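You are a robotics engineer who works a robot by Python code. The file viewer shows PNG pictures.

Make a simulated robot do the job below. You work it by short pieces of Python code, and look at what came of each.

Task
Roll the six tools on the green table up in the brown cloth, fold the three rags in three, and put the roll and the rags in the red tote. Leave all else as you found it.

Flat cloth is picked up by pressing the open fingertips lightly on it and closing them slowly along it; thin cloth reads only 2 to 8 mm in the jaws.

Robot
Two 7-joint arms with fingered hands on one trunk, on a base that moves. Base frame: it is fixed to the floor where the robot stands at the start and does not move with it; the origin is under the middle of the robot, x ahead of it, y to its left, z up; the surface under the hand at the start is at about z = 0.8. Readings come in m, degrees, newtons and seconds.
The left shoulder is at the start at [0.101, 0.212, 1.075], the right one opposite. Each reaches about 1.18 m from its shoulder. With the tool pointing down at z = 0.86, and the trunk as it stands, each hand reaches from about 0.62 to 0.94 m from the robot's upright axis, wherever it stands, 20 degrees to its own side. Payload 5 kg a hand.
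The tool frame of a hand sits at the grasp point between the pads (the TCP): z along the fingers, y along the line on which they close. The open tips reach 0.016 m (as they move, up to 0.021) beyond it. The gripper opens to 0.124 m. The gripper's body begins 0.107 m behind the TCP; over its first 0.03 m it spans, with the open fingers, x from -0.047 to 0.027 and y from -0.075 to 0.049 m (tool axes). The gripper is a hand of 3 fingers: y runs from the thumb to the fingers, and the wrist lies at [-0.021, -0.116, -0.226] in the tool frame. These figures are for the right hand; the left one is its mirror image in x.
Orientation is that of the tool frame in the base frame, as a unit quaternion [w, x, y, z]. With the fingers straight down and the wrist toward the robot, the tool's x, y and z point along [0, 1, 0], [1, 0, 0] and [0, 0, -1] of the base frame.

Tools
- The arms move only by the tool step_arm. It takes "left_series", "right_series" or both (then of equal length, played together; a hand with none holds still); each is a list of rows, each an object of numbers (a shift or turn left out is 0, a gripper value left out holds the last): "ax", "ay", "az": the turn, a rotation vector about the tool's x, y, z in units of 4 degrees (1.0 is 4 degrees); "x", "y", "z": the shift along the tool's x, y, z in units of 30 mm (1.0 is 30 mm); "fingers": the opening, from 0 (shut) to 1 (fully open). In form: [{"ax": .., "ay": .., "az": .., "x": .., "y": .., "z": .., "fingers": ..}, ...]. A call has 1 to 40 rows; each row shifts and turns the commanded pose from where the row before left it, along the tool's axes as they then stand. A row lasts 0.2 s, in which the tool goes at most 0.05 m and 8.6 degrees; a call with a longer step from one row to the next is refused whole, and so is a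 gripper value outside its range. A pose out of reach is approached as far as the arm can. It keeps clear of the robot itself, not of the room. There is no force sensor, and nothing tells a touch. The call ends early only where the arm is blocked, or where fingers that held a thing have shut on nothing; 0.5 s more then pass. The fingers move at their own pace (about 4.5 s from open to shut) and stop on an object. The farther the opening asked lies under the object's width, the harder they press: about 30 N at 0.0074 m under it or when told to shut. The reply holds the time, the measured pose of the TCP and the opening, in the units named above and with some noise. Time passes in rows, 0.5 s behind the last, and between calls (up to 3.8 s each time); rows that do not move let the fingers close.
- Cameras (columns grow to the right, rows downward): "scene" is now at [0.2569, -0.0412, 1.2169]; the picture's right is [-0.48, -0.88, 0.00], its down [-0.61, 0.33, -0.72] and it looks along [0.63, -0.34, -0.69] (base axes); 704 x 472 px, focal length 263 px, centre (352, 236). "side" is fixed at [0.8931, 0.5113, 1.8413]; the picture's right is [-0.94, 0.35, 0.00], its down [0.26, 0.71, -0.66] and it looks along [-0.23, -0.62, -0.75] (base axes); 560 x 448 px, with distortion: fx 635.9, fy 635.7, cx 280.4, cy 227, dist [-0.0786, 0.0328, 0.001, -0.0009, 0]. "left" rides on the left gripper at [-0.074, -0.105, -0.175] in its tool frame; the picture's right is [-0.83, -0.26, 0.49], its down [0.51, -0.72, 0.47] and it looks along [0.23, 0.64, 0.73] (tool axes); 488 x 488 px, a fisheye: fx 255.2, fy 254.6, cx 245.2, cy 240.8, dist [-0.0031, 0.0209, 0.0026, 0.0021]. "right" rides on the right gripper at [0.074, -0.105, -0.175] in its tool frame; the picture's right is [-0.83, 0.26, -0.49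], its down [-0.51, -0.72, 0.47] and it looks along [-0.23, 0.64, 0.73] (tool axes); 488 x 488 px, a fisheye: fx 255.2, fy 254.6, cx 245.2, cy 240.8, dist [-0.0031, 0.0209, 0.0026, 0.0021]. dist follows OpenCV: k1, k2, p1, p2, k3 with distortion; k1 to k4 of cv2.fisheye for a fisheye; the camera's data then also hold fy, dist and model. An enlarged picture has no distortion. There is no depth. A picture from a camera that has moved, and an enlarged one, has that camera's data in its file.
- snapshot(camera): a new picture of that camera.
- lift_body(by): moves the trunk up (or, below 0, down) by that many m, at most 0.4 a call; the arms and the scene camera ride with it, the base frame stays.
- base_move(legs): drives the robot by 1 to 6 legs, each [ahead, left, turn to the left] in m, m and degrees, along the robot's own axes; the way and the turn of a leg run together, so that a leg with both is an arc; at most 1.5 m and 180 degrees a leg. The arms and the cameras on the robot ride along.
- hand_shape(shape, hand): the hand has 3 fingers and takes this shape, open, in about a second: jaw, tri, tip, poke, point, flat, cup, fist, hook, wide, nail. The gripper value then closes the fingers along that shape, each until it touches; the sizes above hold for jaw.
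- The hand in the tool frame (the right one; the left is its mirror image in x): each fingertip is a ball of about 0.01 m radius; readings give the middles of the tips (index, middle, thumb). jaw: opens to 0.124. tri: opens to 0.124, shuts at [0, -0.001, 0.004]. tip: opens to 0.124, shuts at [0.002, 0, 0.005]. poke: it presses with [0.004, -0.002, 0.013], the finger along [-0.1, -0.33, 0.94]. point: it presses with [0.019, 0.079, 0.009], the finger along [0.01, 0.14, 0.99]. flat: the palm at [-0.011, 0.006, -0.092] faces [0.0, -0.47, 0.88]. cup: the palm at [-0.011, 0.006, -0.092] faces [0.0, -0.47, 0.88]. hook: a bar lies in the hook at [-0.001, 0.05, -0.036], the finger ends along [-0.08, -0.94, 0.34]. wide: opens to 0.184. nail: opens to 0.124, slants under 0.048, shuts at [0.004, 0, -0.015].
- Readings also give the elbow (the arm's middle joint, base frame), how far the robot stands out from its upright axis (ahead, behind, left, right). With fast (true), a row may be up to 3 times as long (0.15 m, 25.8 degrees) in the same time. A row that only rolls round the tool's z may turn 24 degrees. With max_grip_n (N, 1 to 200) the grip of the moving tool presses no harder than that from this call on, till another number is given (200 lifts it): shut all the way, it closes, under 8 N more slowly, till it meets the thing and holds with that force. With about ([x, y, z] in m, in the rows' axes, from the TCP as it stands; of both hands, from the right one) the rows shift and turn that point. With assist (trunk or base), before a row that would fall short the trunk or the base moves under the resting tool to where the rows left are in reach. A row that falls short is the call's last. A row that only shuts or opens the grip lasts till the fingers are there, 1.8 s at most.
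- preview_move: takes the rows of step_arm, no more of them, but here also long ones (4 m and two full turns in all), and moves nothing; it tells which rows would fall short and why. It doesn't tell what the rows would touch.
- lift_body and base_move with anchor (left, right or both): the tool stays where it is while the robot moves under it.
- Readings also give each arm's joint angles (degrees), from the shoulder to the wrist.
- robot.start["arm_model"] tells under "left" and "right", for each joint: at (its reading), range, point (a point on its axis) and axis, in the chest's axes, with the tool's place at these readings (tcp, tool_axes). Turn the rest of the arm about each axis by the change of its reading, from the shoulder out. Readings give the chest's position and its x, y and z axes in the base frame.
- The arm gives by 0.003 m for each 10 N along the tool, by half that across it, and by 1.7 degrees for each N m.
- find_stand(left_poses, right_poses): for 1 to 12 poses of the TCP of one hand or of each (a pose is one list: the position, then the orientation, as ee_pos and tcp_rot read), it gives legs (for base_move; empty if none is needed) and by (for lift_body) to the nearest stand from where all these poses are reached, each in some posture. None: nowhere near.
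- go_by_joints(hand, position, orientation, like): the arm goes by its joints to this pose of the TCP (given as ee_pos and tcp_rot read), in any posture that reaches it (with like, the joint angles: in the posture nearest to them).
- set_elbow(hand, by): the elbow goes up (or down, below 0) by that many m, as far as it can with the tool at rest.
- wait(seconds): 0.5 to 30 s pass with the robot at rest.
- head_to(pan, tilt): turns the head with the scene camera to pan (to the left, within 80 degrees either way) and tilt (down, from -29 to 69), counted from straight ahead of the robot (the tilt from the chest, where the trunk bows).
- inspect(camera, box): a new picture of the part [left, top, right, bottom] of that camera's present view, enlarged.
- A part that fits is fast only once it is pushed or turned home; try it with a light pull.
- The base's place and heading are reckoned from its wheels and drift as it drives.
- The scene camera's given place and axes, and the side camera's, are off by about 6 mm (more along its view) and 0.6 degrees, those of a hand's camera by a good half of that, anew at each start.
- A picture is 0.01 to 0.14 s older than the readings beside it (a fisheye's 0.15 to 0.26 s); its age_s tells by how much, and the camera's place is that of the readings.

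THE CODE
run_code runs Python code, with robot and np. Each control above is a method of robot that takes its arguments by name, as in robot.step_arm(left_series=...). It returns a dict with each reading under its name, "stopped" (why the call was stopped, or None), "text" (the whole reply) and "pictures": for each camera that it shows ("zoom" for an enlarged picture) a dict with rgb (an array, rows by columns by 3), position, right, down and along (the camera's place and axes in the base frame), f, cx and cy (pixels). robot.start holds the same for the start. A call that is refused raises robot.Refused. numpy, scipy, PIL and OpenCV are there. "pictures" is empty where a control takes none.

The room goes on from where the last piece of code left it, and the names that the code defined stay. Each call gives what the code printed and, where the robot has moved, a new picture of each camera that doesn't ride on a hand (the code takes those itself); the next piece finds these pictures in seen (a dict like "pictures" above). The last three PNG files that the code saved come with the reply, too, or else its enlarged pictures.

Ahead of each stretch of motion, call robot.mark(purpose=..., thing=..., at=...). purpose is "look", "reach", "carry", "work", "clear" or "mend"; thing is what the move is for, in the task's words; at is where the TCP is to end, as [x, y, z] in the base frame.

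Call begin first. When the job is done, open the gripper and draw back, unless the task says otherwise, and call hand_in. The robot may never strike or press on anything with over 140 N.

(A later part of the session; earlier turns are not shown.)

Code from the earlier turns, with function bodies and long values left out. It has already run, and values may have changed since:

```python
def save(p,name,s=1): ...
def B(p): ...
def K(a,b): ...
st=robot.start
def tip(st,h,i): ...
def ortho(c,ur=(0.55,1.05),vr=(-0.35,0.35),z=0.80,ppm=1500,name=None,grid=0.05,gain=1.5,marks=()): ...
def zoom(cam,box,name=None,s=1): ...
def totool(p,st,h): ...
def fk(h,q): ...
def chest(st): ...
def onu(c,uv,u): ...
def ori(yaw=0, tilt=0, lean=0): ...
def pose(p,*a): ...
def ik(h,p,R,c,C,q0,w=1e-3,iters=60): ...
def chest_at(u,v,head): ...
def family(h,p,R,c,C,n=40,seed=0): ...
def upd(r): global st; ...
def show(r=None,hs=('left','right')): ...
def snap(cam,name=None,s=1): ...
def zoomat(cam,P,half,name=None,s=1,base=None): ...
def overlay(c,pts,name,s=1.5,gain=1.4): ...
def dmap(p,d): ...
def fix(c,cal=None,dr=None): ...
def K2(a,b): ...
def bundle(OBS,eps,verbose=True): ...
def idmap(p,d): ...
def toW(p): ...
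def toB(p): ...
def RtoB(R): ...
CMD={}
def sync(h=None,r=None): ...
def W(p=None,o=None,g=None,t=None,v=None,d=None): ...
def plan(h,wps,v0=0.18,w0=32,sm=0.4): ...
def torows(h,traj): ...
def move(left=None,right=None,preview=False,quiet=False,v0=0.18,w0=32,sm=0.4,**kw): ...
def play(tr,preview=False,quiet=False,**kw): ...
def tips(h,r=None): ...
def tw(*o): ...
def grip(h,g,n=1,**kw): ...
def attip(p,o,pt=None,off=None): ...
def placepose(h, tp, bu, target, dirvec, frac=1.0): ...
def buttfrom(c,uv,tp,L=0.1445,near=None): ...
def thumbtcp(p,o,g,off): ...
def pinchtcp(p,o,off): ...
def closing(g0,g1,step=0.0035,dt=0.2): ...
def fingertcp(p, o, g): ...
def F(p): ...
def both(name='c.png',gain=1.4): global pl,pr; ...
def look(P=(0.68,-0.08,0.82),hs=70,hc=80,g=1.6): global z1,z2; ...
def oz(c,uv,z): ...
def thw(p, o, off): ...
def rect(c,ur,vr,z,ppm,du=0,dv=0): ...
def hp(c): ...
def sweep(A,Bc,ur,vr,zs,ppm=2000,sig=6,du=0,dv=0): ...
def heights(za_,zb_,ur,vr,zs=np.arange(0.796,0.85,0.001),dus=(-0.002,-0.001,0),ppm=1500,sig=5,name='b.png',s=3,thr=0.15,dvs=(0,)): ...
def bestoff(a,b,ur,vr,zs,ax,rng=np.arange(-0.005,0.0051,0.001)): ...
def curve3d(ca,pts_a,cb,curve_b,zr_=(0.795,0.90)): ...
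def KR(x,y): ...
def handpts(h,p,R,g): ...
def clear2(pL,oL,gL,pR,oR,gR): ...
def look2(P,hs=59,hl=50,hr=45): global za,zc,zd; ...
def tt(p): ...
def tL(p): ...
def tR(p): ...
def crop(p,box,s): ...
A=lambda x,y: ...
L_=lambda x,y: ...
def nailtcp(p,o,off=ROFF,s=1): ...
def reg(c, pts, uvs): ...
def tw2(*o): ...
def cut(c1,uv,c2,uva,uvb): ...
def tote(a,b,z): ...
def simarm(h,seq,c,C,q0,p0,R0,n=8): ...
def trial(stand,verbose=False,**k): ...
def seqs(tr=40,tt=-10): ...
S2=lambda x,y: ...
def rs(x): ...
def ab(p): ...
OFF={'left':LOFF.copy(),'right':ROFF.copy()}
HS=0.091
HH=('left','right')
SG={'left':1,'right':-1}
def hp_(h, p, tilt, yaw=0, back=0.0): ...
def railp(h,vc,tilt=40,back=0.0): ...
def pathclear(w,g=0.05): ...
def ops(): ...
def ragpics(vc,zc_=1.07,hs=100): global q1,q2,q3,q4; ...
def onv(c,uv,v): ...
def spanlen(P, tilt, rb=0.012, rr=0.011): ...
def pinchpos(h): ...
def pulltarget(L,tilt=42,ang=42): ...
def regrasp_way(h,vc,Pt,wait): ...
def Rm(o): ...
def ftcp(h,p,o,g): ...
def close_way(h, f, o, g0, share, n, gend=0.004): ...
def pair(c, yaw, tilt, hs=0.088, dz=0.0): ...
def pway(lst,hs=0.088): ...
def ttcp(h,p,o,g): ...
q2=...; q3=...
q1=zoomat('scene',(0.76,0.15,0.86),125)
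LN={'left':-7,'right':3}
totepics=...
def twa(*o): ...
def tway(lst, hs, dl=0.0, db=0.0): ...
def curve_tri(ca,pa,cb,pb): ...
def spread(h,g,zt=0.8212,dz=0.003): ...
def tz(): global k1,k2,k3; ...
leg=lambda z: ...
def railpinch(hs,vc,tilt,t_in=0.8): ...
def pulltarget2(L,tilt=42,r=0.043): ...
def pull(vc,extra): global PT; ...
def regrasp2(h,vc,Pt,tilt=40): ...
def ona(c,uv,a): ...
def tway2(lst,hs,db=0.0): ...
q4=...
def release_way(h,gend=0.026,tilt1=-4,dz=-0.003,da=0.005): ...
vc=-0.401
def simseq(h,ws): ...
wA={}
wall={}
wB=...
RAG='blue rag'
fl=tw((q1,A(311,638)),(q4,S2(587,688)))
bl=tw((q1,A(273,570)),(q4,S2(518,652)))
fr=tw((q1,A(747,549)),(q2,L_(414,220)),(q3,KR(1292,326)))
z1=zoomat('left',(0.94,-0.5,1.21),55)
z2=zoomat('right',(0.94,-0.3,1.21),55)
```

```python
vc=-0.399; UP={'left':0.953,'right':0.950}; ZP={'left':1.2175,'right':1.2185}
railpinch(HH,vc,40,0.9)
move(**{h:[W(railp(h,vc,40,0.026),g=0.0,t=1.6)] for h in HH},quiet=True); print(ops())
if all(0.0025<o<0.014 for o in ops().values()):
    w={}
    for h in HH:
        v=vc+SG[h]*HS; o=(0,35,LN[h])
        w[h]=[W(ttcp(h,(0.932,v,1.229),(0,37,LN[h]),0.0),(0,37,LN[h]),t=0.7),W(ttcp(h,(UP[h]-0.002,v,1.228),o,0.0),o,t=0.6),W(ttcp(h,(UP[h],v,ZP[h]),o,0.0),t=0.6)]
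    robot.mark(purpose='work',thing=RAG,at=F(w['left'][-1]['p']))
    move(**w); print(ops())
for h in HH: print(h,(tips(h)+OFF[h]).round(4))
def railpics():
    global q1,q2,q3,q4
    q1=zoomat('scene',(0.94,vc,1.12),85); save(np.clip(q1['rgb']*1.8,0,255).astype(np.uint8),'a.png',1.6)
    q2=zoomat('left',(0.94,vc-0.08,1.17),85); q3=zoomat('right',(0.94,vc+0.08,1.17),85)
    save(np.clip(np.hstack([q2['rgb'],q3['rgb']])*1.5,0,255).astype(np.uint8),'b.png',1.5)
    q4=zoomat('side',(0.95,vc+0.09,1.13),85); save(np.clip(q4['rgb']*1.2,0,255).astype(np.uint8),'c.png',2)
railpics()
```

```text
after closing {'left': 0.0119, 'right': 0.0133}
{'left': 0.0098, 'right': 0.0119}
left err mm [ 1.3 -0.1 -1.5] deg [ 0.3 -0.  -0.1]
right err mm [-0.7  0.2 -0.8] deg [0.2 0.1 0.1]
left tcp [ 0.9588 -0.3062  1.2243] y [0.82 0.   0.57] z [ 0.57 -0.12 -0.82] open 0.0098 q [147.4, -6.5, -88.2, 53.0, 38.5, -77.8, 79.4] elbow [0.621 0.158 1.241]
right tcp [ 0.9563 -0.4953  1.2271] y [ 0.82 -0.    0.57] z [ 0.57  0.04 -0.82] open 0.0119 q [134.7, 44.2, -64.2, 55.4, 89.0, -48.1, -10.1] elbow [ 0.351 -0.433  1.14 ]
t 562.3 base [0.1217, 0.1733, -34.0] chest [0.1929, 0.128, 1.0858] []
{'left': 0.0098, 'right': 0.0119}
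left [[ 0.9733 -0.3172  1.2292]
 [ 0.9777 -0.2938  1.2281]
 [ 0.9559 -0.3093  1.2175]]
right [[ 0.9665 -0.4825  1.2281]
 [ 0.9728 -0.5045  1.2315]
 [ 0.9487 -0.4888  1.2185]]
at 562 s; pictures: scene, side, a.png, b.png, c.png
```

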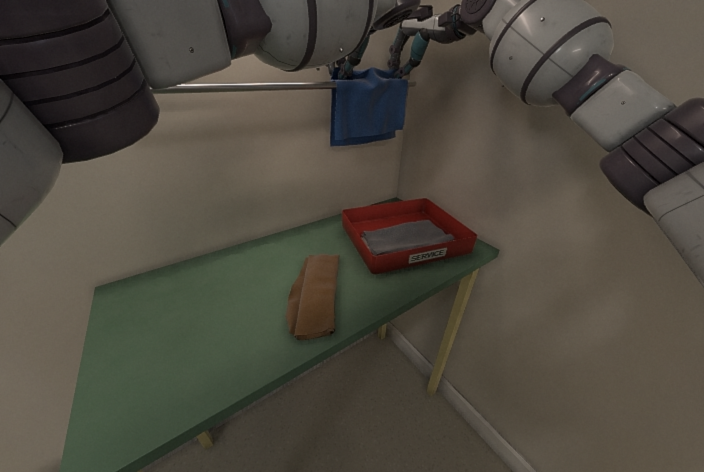

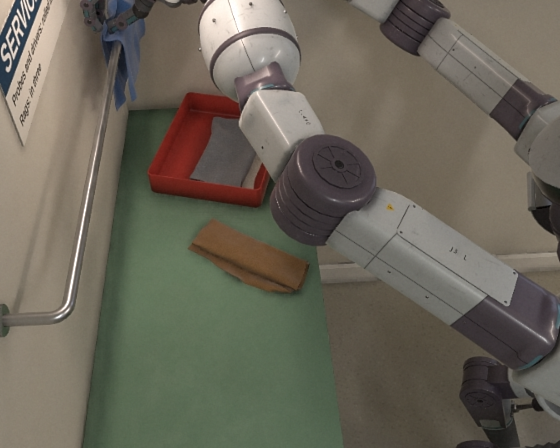

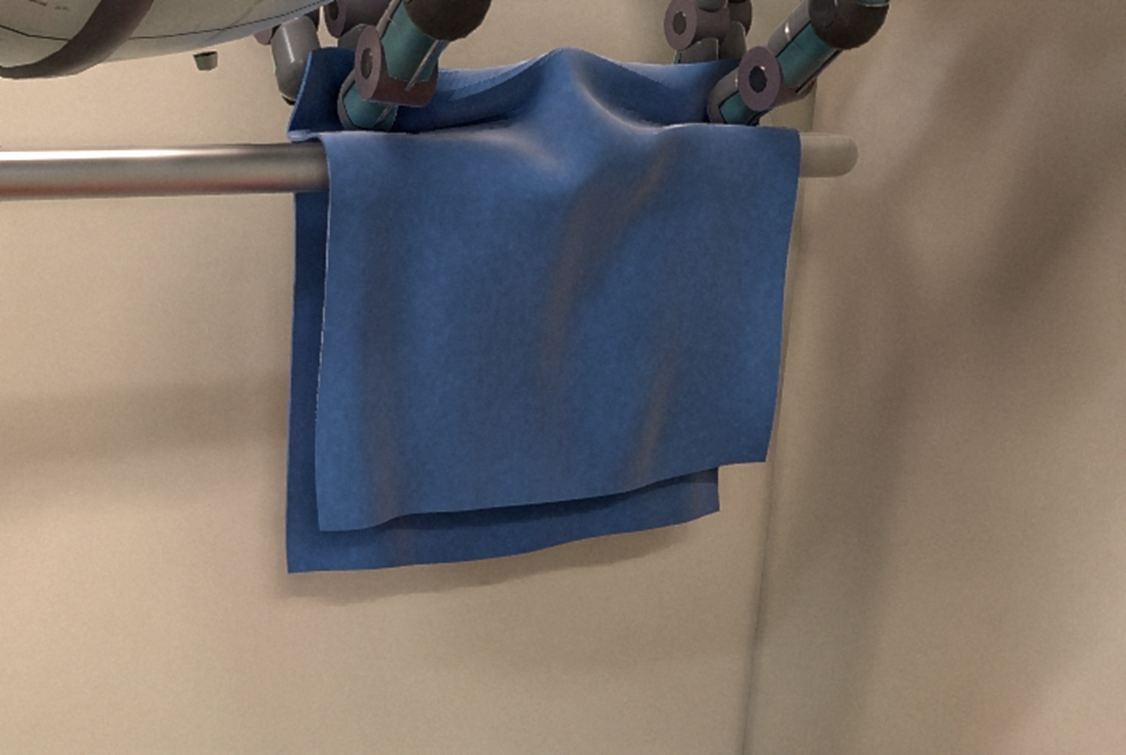

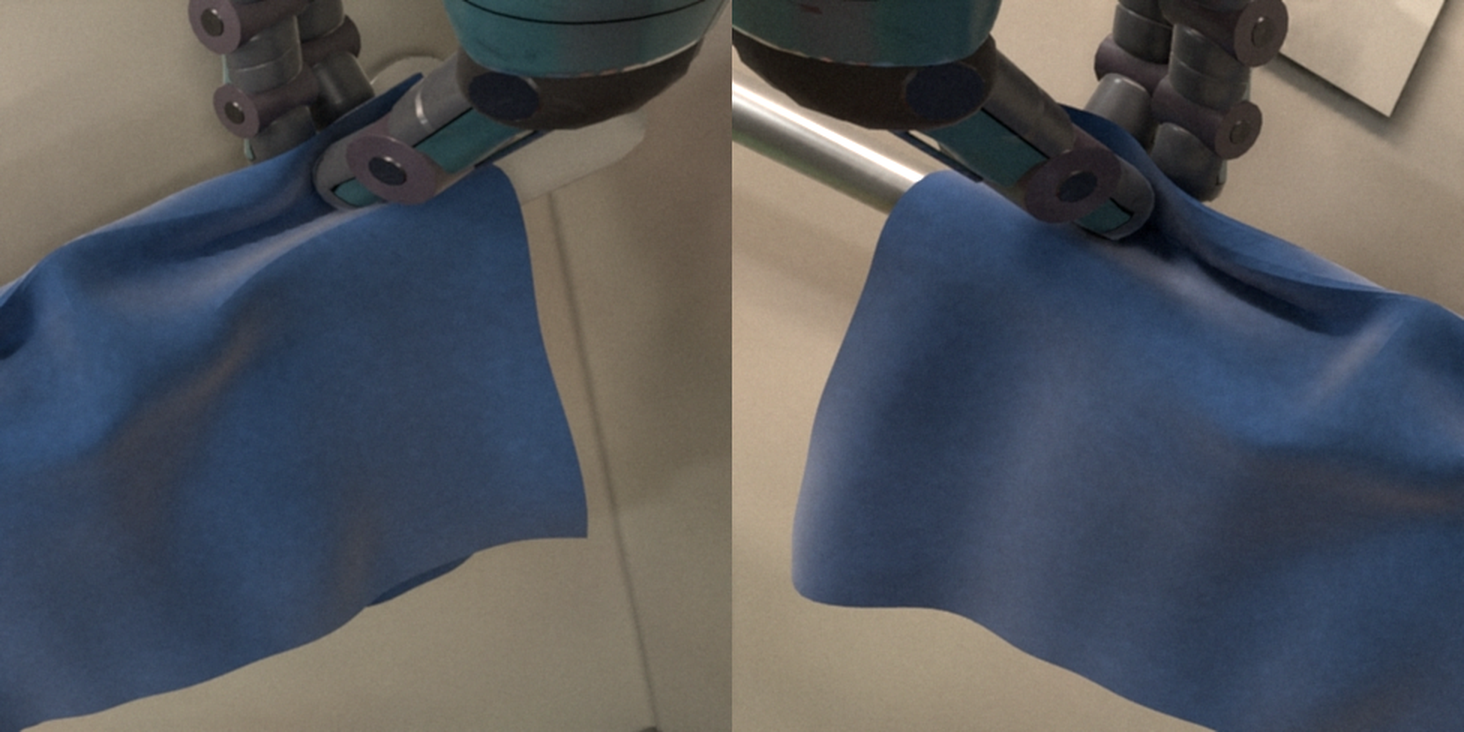

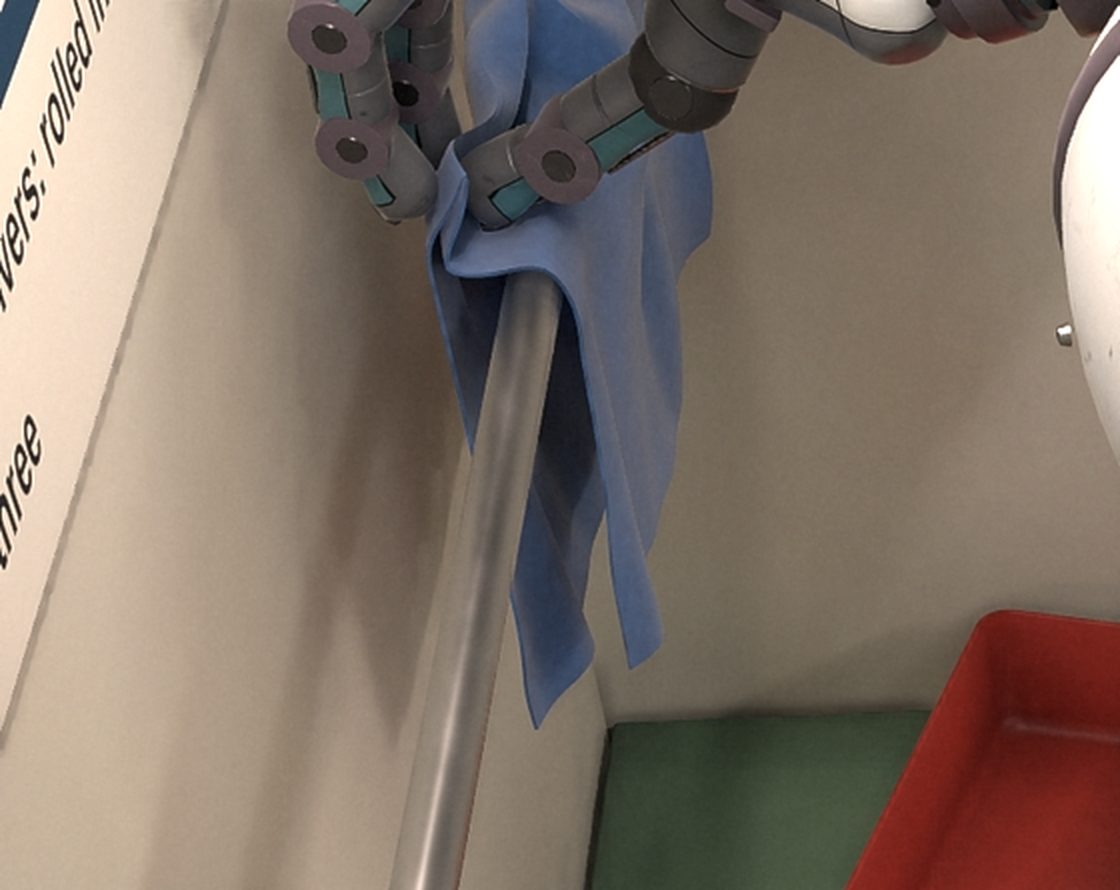

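```python
fl=tw((q1,A(320,530)),(q4,S2(630,668))); print('FL',fl,leg(fl[0][2]))
bl=tw((q1,A(288,573)),(q4,S2(537,729))); print('BL',bl)
fr=tw((q1,A(766,461)),(q2,L_(587,537))); print('FR',fr,leg(fr[0][2]))
z1=zoomat('scene',(0.95,-0.31,1.21),22); z2=zoomat('scene',(0.95,-0.49,1.21),22)
save(np.clip(np.hstack([z1['rgb'],z2['rgb']])*1.8,0,255).astype(np.uint8),'a.png',1)
```

```text
FL (array([ 0.9381, -0.2754,  1.0732]), array([0.0002, 0.0002])) 0.14303798329051307
BL (array([ 0.9715, -0.2789,  1.0488]), array([0., 0.]))
FR (array([ 0.9344, -0.514 ,  1.0777]), array([0.0004, 0.0004])) 0.1385497375085116
at 562 s; pictures: a.png
```

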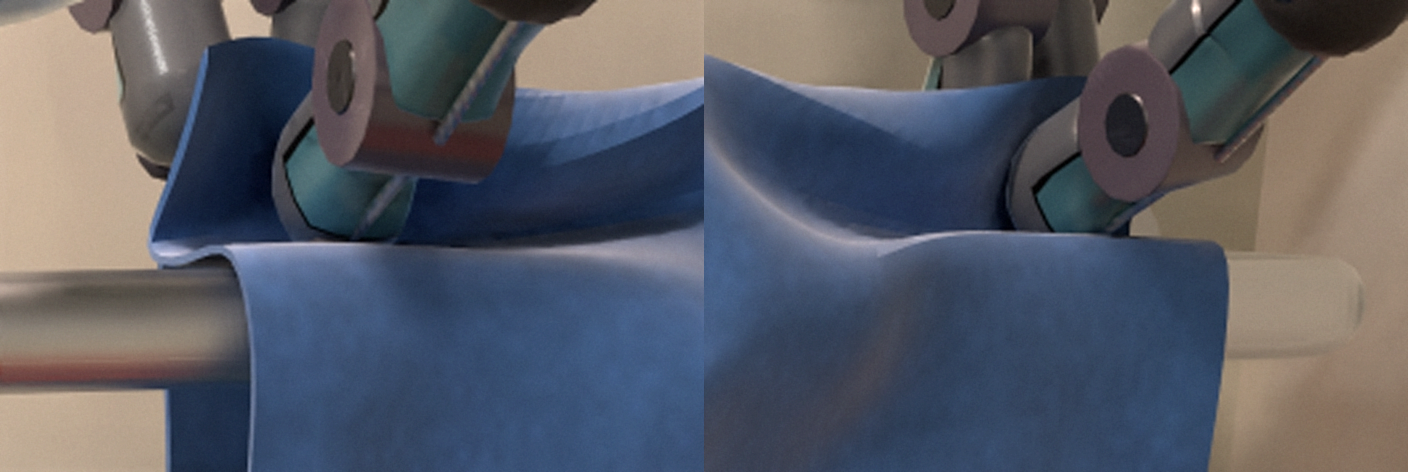

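```python
UP={'left':0.9515,'right':0.950}; ZP={'left':1.2145,'right':1.2155}
w={}
for h in HH:
    v=vc+SG[h]*HS; o=(0,35,LN[h])
    w[h]=[W(ttcp(h,(UP[h],v,ZP[h]),o,0.0),t=0.6)]+[W(ttcp(h,(UP[h],v,ZP[h]),o,g),g=max(g,0.015),t=0.25) for g in (0.005,0.010,0.016,0.022)]+[W(t=0.7)]
move(**w,sm=0.2); print(ops())
for h in HH: print(h,(tips(h)+OFF[h]).round(4))
railpics()
```

```text
left err mm [1.5 0.8 2.5] deg [ 0.2 -0.2 -0.2]
right err mm [-1.4  2.2  4. ] deg [-0.1  0.1 -0. ]
left tcp [ 0.9665 -0.3054  1.2317] y [0.82 0.   0.57] z [ 0.57 -0.13 -0.81] open 0.0217 q [147.7, -7.1, -88.8, 50.7, 39.4, -76.3, 78.7] elbow [0.617 0.155 1.245]
right tcp [ 0.9645 -0.4933  1.2352] y [ 0.82 -0.    0.57] z [ 0.57  0.04 -0.82] open 0.022 q [135.1, 42.6, -63.8, 52.9, 89.1, -48.3, -11.4] elbow [ 0.362 -0.425  1.146]
t 565.9 base [0.1217, 0.1733, -34.0] chest [0.1924, 0.1291, 1.0876] []
{'left': 0.0217, 'right': 0.022}
left [[ 0.9873 -0.3168  1.2399]
 [ 0.9894 -0.2924  1.2382]
 [ 0.9524 -0.3075  1.216 ]]
right [[ 0.9837 -0.4781  1.241 ]
 [ 0.9848 -0.5032  1.2416]
 [ 0.948  -0.487   1.218 ]]
at 566 s; pictures: scene, side, a.png, b.png, c.png
```

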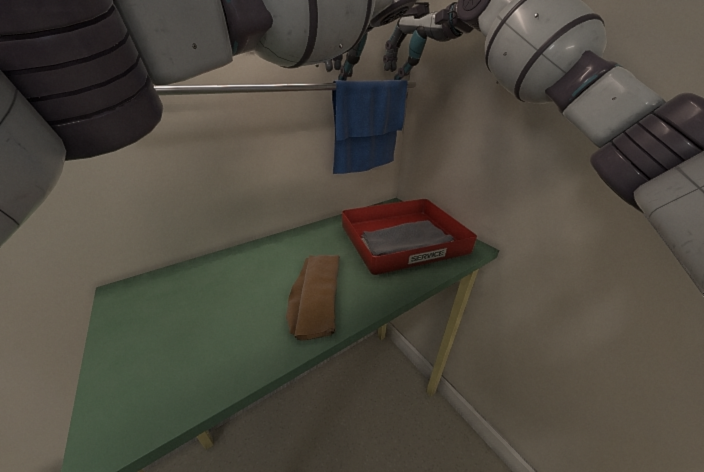

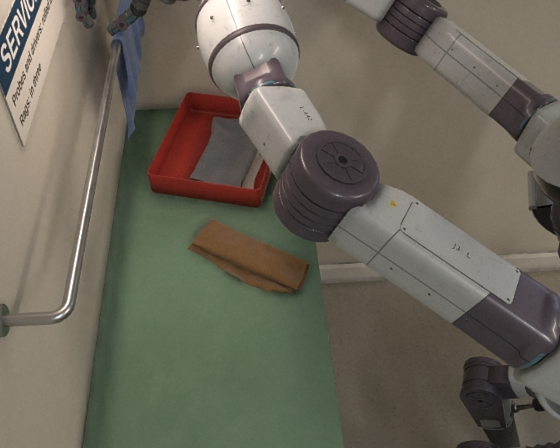

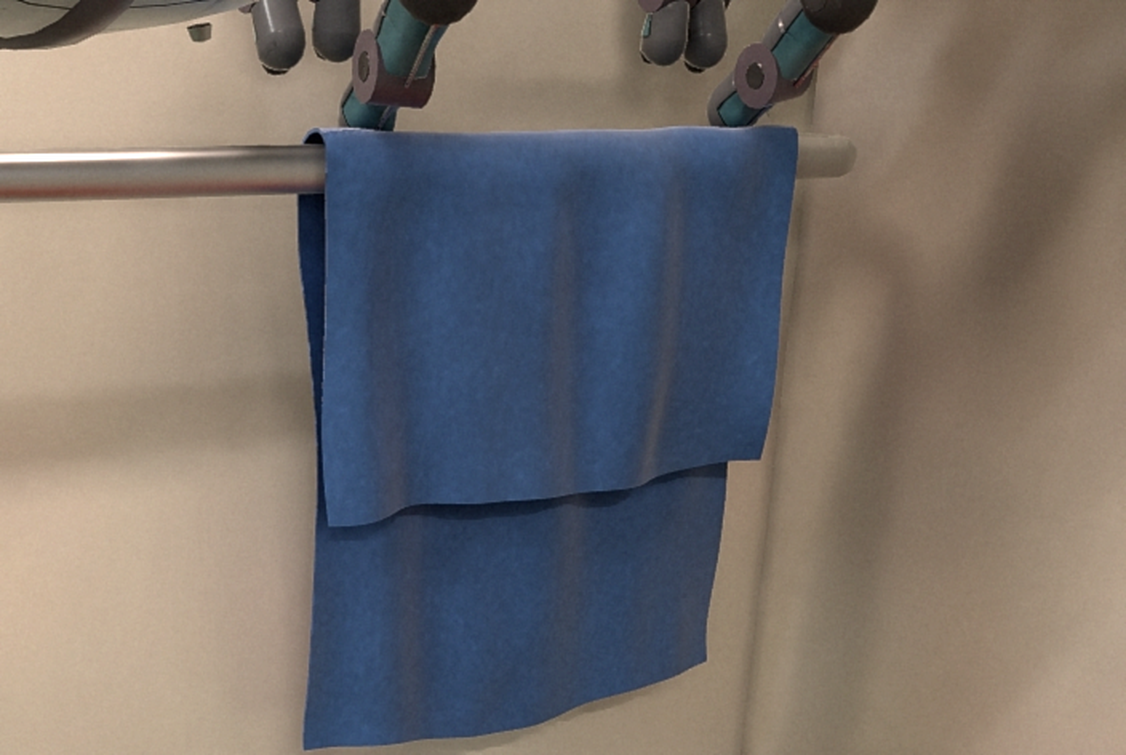

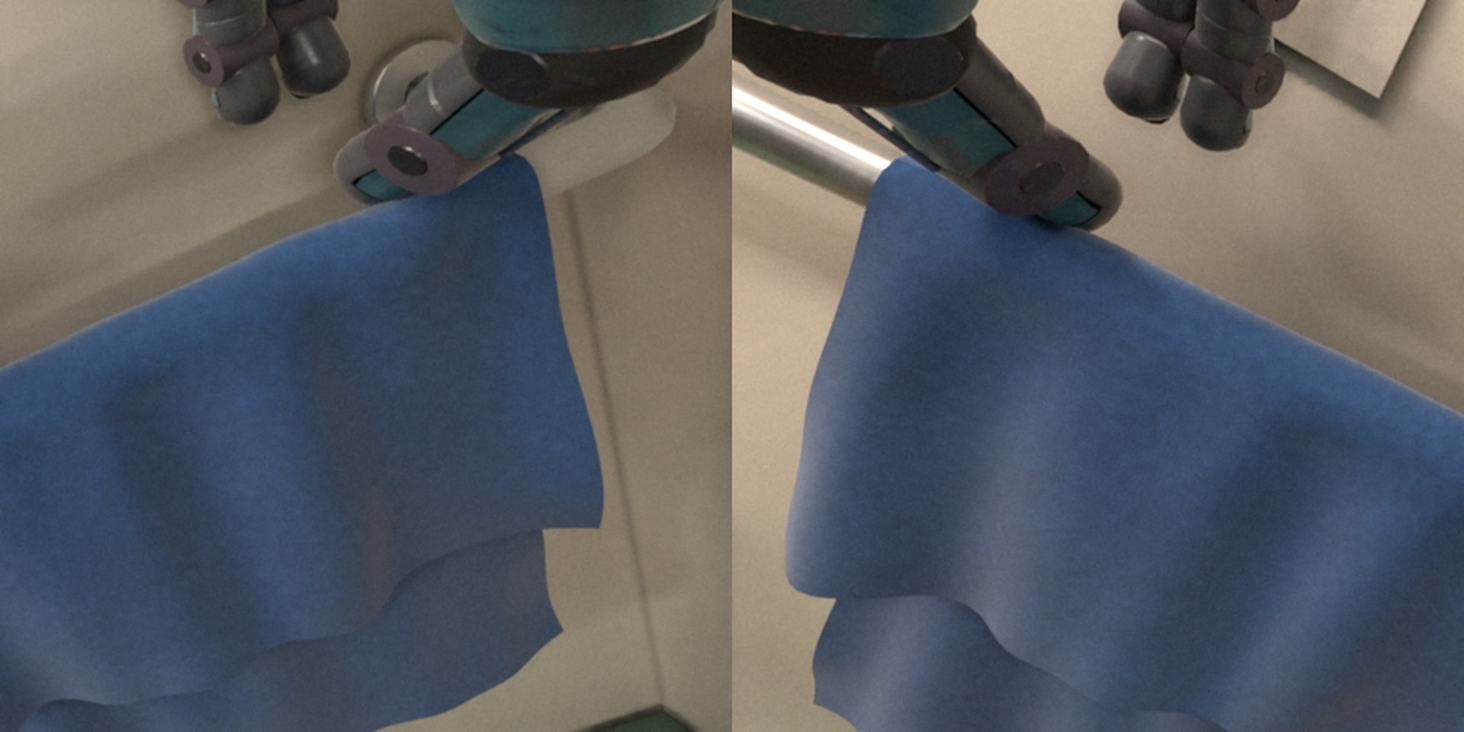

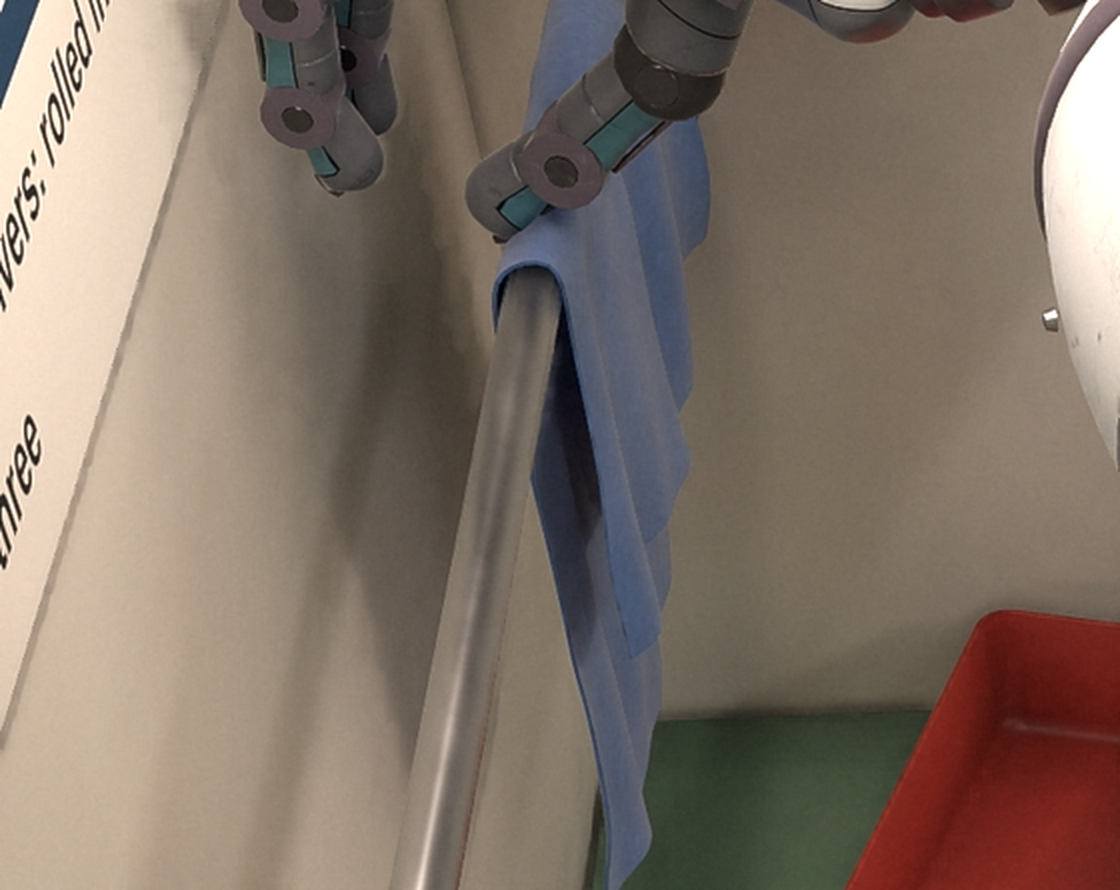

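```python
def repinch(h,tilt):
    v=vc+SG[h]*HS; o=(0,tilt,LN[h])
    return [W(ttcp(h,(0.946,v,1.234),(0,36,LN[h]),0.022),(0,36,LN[h]),t=0.5),W(hp_(h,(0.922,v,1.246),tilt-2),(0,tilt-2,LN[h]),g=0.046,t=0.6),W(railp(h,vc,tilt,0.030),o,t=0.5),W(railp(h,vc,tilt,0.001),t=0.7),W(g=0.0,t=1.2),W(railp(h,vc,tilt,0.024),g=0.0,t=1.4)]
robot.mark(purpose='reach',thing=RAG,at=F(railp('right',vc,40,0.001)))
move(right=repinch('right',40),max_grip_n=6,quiet=True); print(ops())
railpics()
```

```text
{'left': 0.0217, 'right': 0.0091}
at 573 s; pictures: scene, side, a.png, b.png, c.png
```

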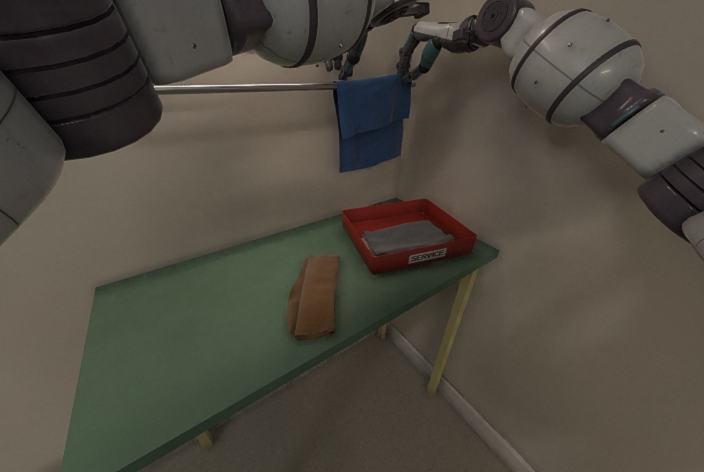

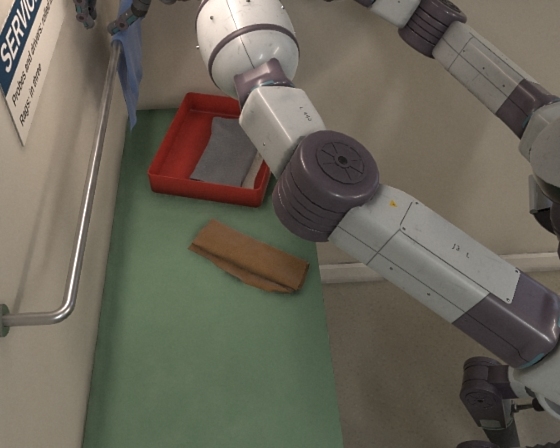

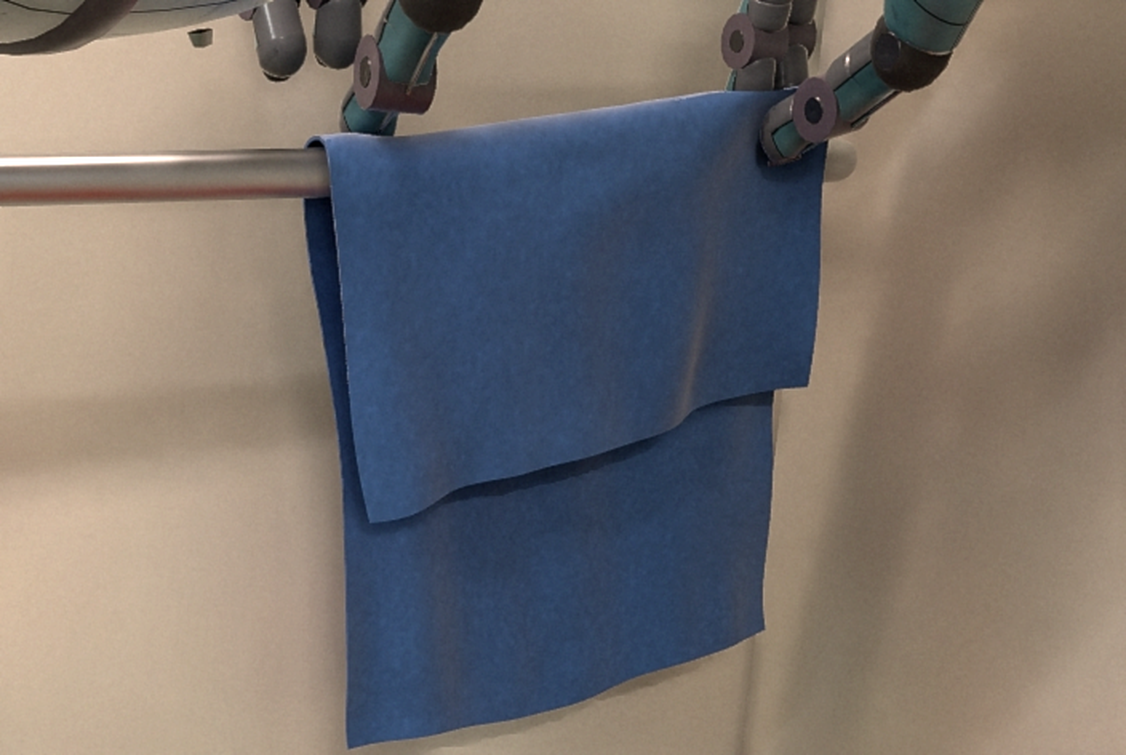

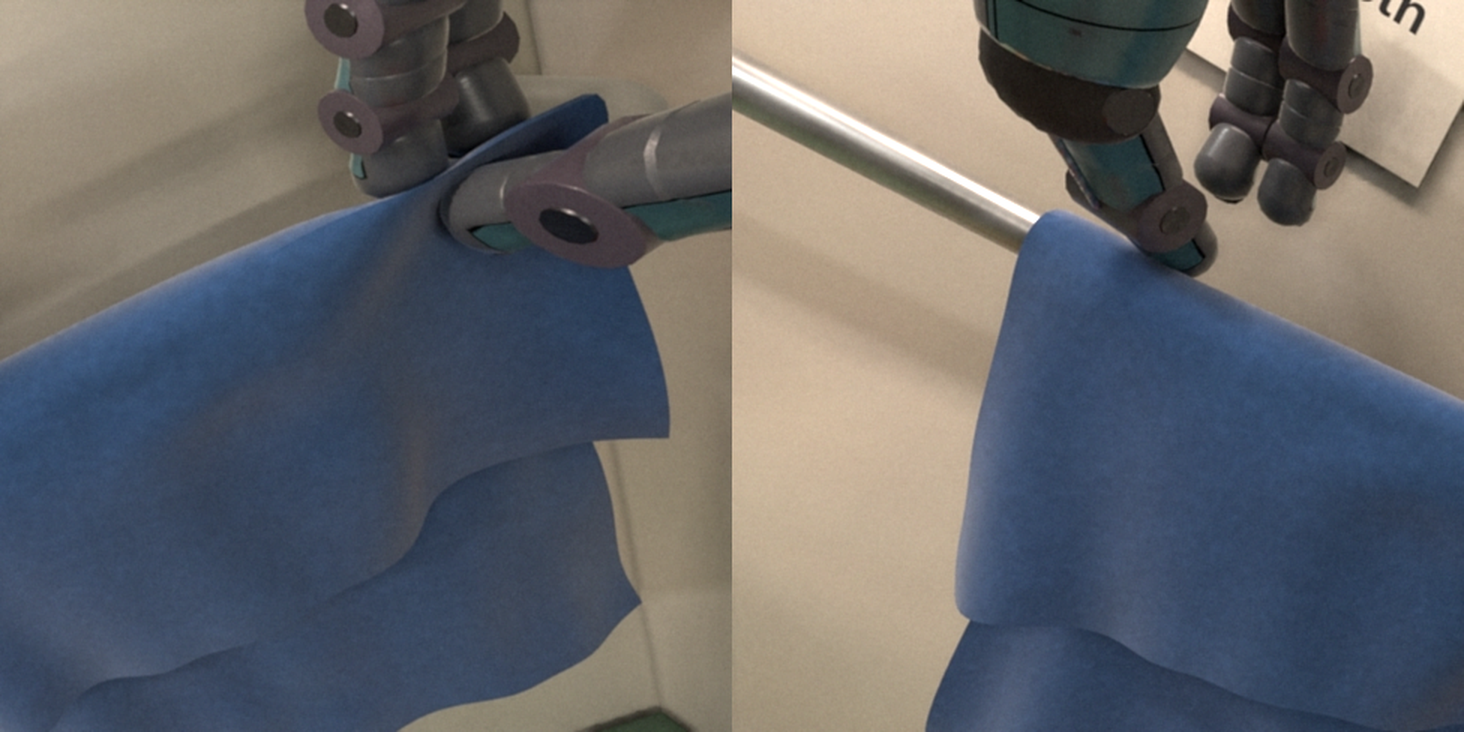

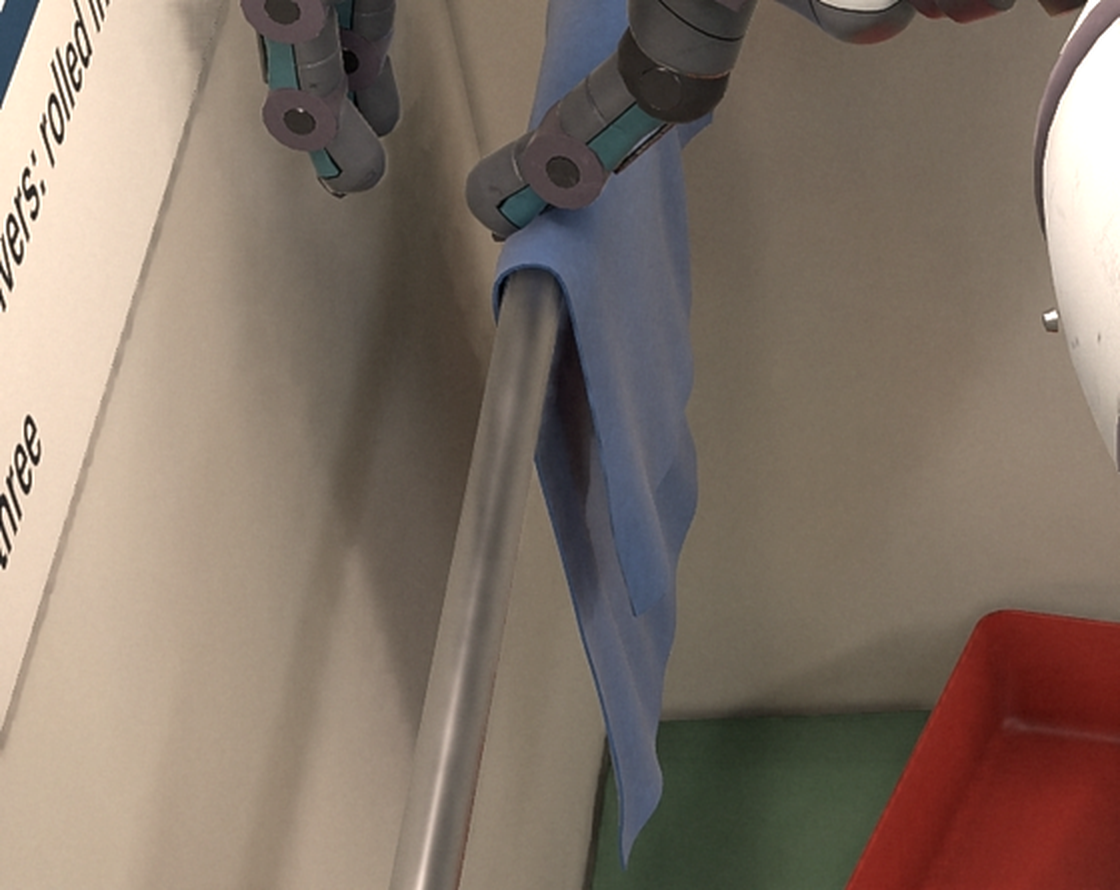

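```python
robot.mark(purpose='reach',thing=RAG,at=F(railp('left',vc,44,0.001)))
move(left=repinch('left',44),max_grip_n=6,quiet=True); print(ops())
w=pway([((0.918,vc,1.29),0,41,0.9),((0.868,vc,1.372),0,42,1.1),((0.785,vc,1.372),-3,38,1.1),((0.745,vc+0.004,1.27),-9,20,1.1),(tote(-0.068,-0.002,1.125),-15.3,-4,1.5)],0.091)
print(pathclear(w,0.01)); r=move(**w,preview=True)
for h in HH: simseq(h,w[h])
railpics()
```

```text
{'left': 0.0095, 'right': 0.0091}
0.019
31 rows; every row is in reach
left fingertips at the last pose, as now bent (base frame): [[0.625, -0.518, 1.124], [0.639, -0.5, 1.121], [0.612, -0.501, 1.127]]
right fingertips at the last pose, as now bent (base frame): [[0.536, -0.664, 1.125], [0.525, -0.686, 1.124], [0.515, -0.659, 1.128]]
left 0 [152.  -6. -87.  59.  36. -82.  81.] el [0.61  0.167 1.276] wr [ 0.68  -0.257  1.384] [ 0.    17.146 -0.257]
left 1 [158.  -8. -84.  57.  39. -86.  77.] el [0.579 0.16  1.319] wr [ 0.628 -0.257  1.462] [ 0.    12.372 -0.257]
left 2 [159.  -6. -81.  66.  43. -92.  79.] el [0.577 0.173 1.333] wr [ 0.56  -0.245  1.478] [ 0.    10.742 -0.255]
left 3 [152.  -3. -75.  72.  54. -95.  78.] el [0.615 0.188 1.286] wr [ 0.58  -0.225  1.442] [ 0.    11.546 -0.242]
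left 4 [141.  -3. -72.  70.  67. -96.  74.] el [0.648 0.181 1.199] wr [ 0.654 -0.233  1.358] [ 0.    19.139 -0.233]
right 0 [136.  49. -61.  63.  88. -47.  -7.] el [ 0.316 -0.452  1.145] wr [ 0.68  -0.524  1.387] [ 0.    34.291 -0.525]
right 1 [142.  50. -60.  63.  88. -53.  -6.] el [ 0.298 -0.454  1.178] wr [ 0.628 -0.524  1.465] [ 0.    28.142 -0.524]
right 2 [144.  59. -61.  75.  86. -60.   3.] el [ 0.23  -0.481  1.173] wr [ 0.547 -0.512  1.482] [ 0.    26.043 -0.523]
right 3 [144.  63. -66.  83.  83. -74.  13.] el [ 0.201 -0.49   1.162] wr [ 0.541 -0.49   1.446] [ 0.    25.852 -0.509]
right 4 [140.  63. -73.  84.  84. -88.  19.] el [ 0.203 -0.493  1.142] wr [ 0.588 -0.491  1.362] [ 0.    26.292 -0.493]
at 580 s; pictures: scene, side, a.png, b.png, c.png
```

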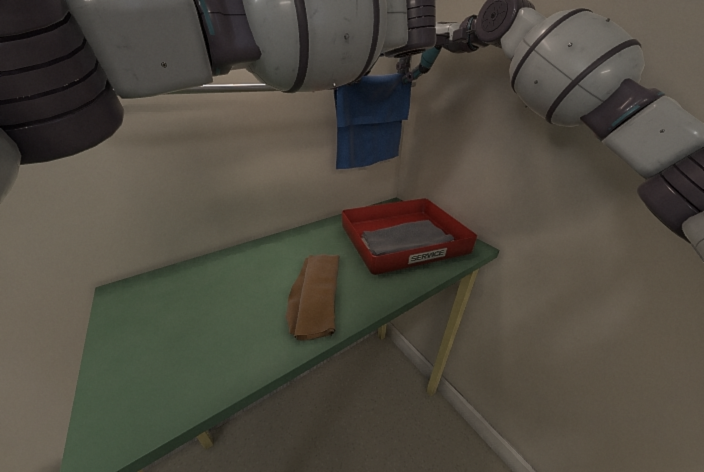

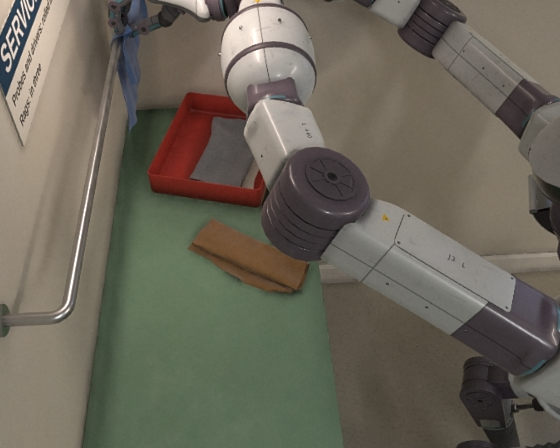

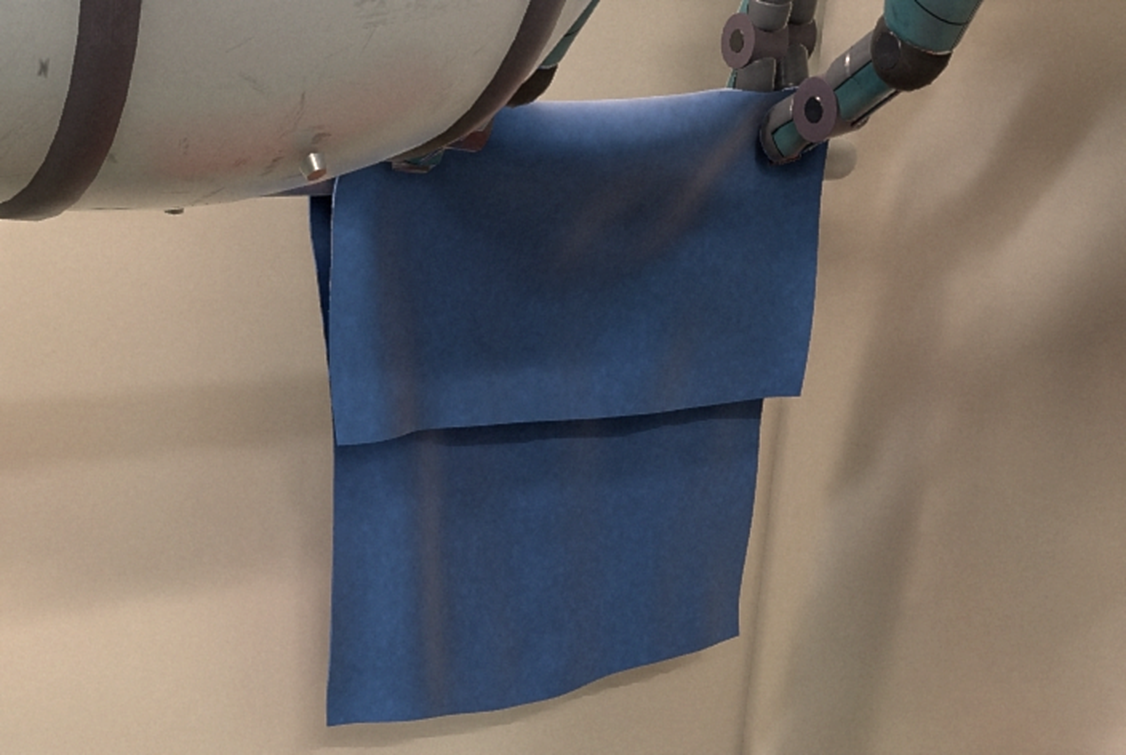

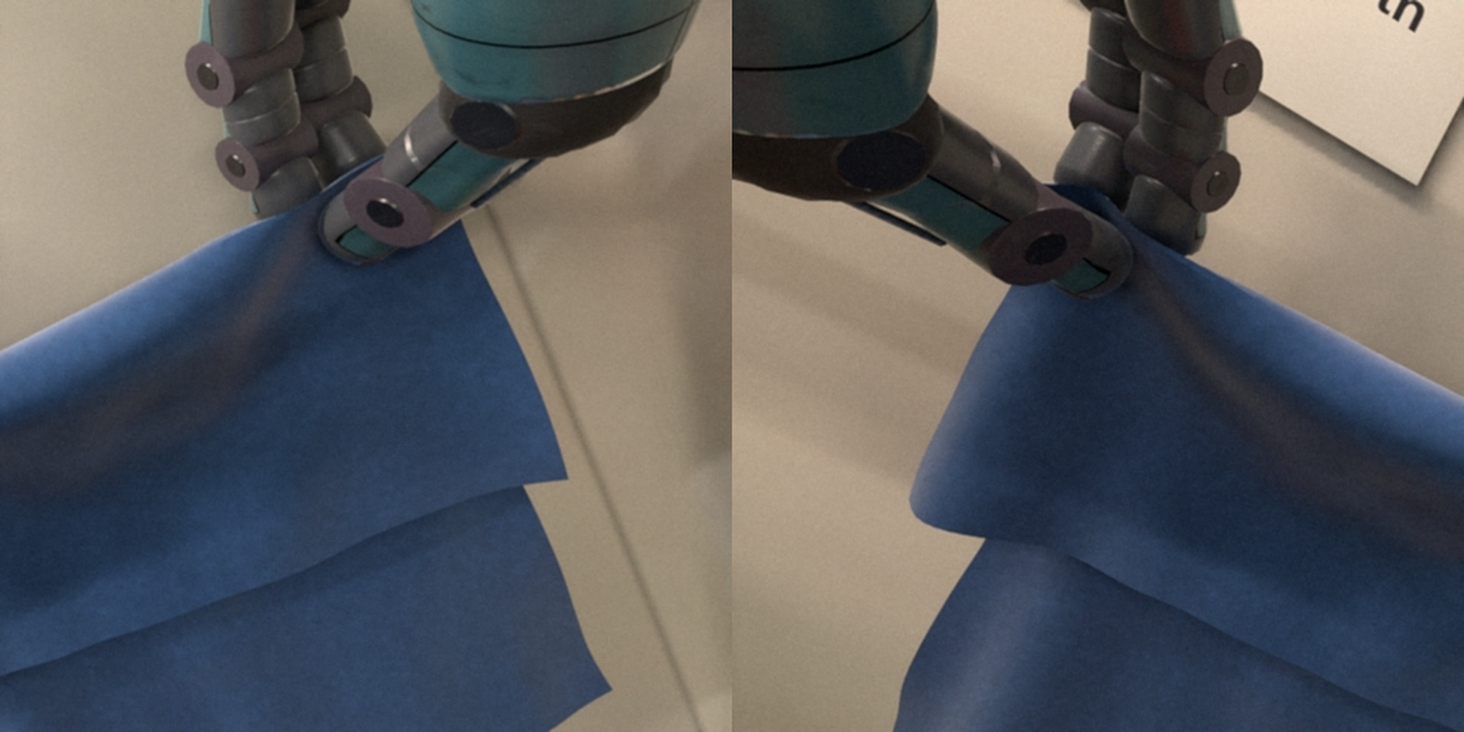

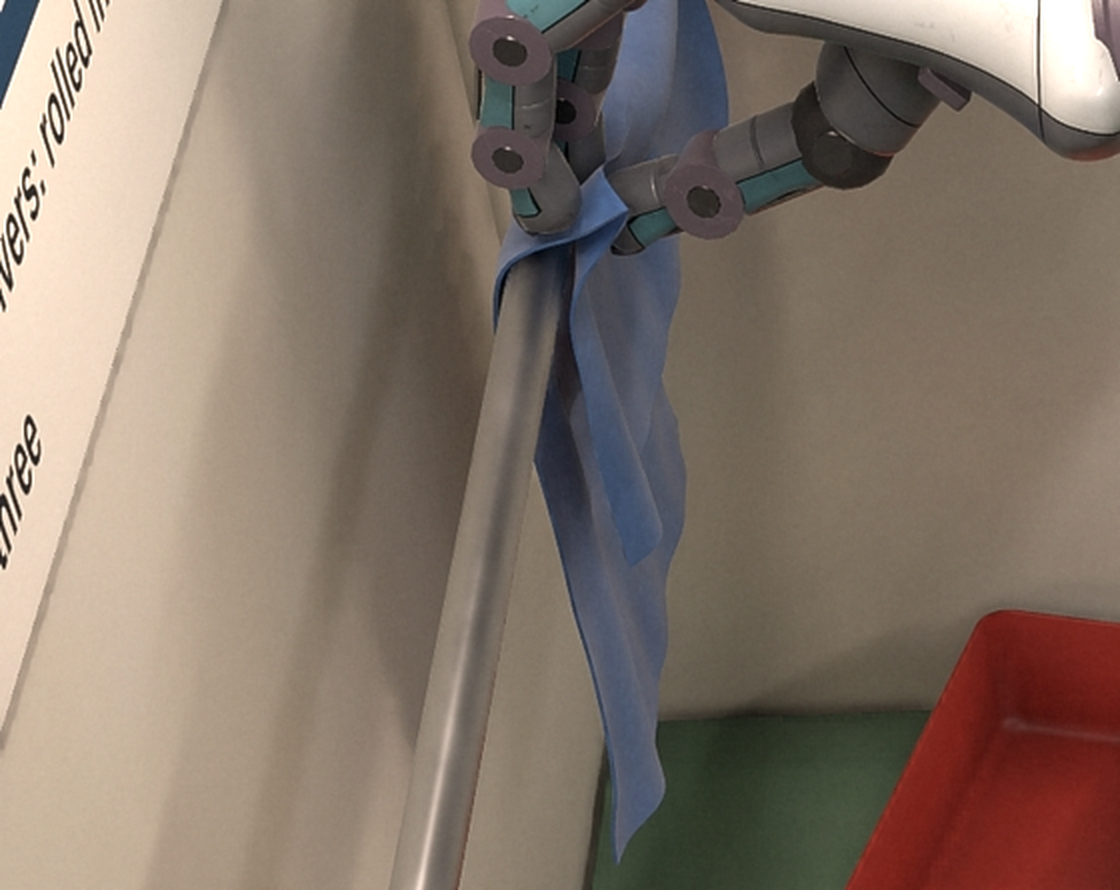

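```python
w=pway([((0.918,vc,1.29),0,41,0.9),((0.868,vc,1.375),0,42,1.1),((0.768,vc+0.002,1.375),-4,36,1.4),((0.738,vc+0.006,1.27),-10,18,1.1),(tote(-0.068,-0.002,1.125),-15.3,-4,1.5)],0.091)
r=move(**w,preview=True)
if 'every row is in reach' in r['text']:
    robot.mark(purpose='carry',thing=RAG,at=F(w['left'][-1]['p']))
    move(**w); print(ops()); totepics(0.97,130,150)
```

```text
32 rows; every row is in reach
left fingertips at the last pose, as now bent (base frame): [[0.625, -0.518, 1.124], [0.639, -0.5, 1.121], [0.612, -0.501, 1.127]]
right fingertips at the last pose, as now bent (base frame): [[0.536, -0.664, 1.125], [0.525, -0.686, 1.124], [0.514, -0.659, 1.128]]
left err mm [ 1.6 -0.2 -0.5] deg [-0.1 -0.2  0. ]
right err mm [-0.8 -0.1 -0.7] deg [0.2 0.1 0. ]
left tcp [ 0.739  -0.3065  1.1285] y [ 0.96 -0.26 -0.07] z [-0.1  -0.1  -0.99] open 0.0095 q [148.2, -1.4, -84.0, 70.1, 78.1, -87.4, 76.7] elbow [0.635 0.199 1.254]
right tcp [ 0.6907 -0.4895  1.1293] y [ 0.96 -0.26 -0.07] z [-0.06  0.05 -1.  ] open 0.0091 q [140.3, 63.5, -73.1, 84.4, 84.2, -87.9, 19.4] elbow [ 0.202 -0.493  1.143]
t 587.5 base [0.1217, 0.1733, -34.0] chest [0.1931, 0.1278, 1.087] []
{'left': 0.0095, 'right': 0.0091}
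at 589 s; pictures: scene, side, a.png, b.png, c.png
```

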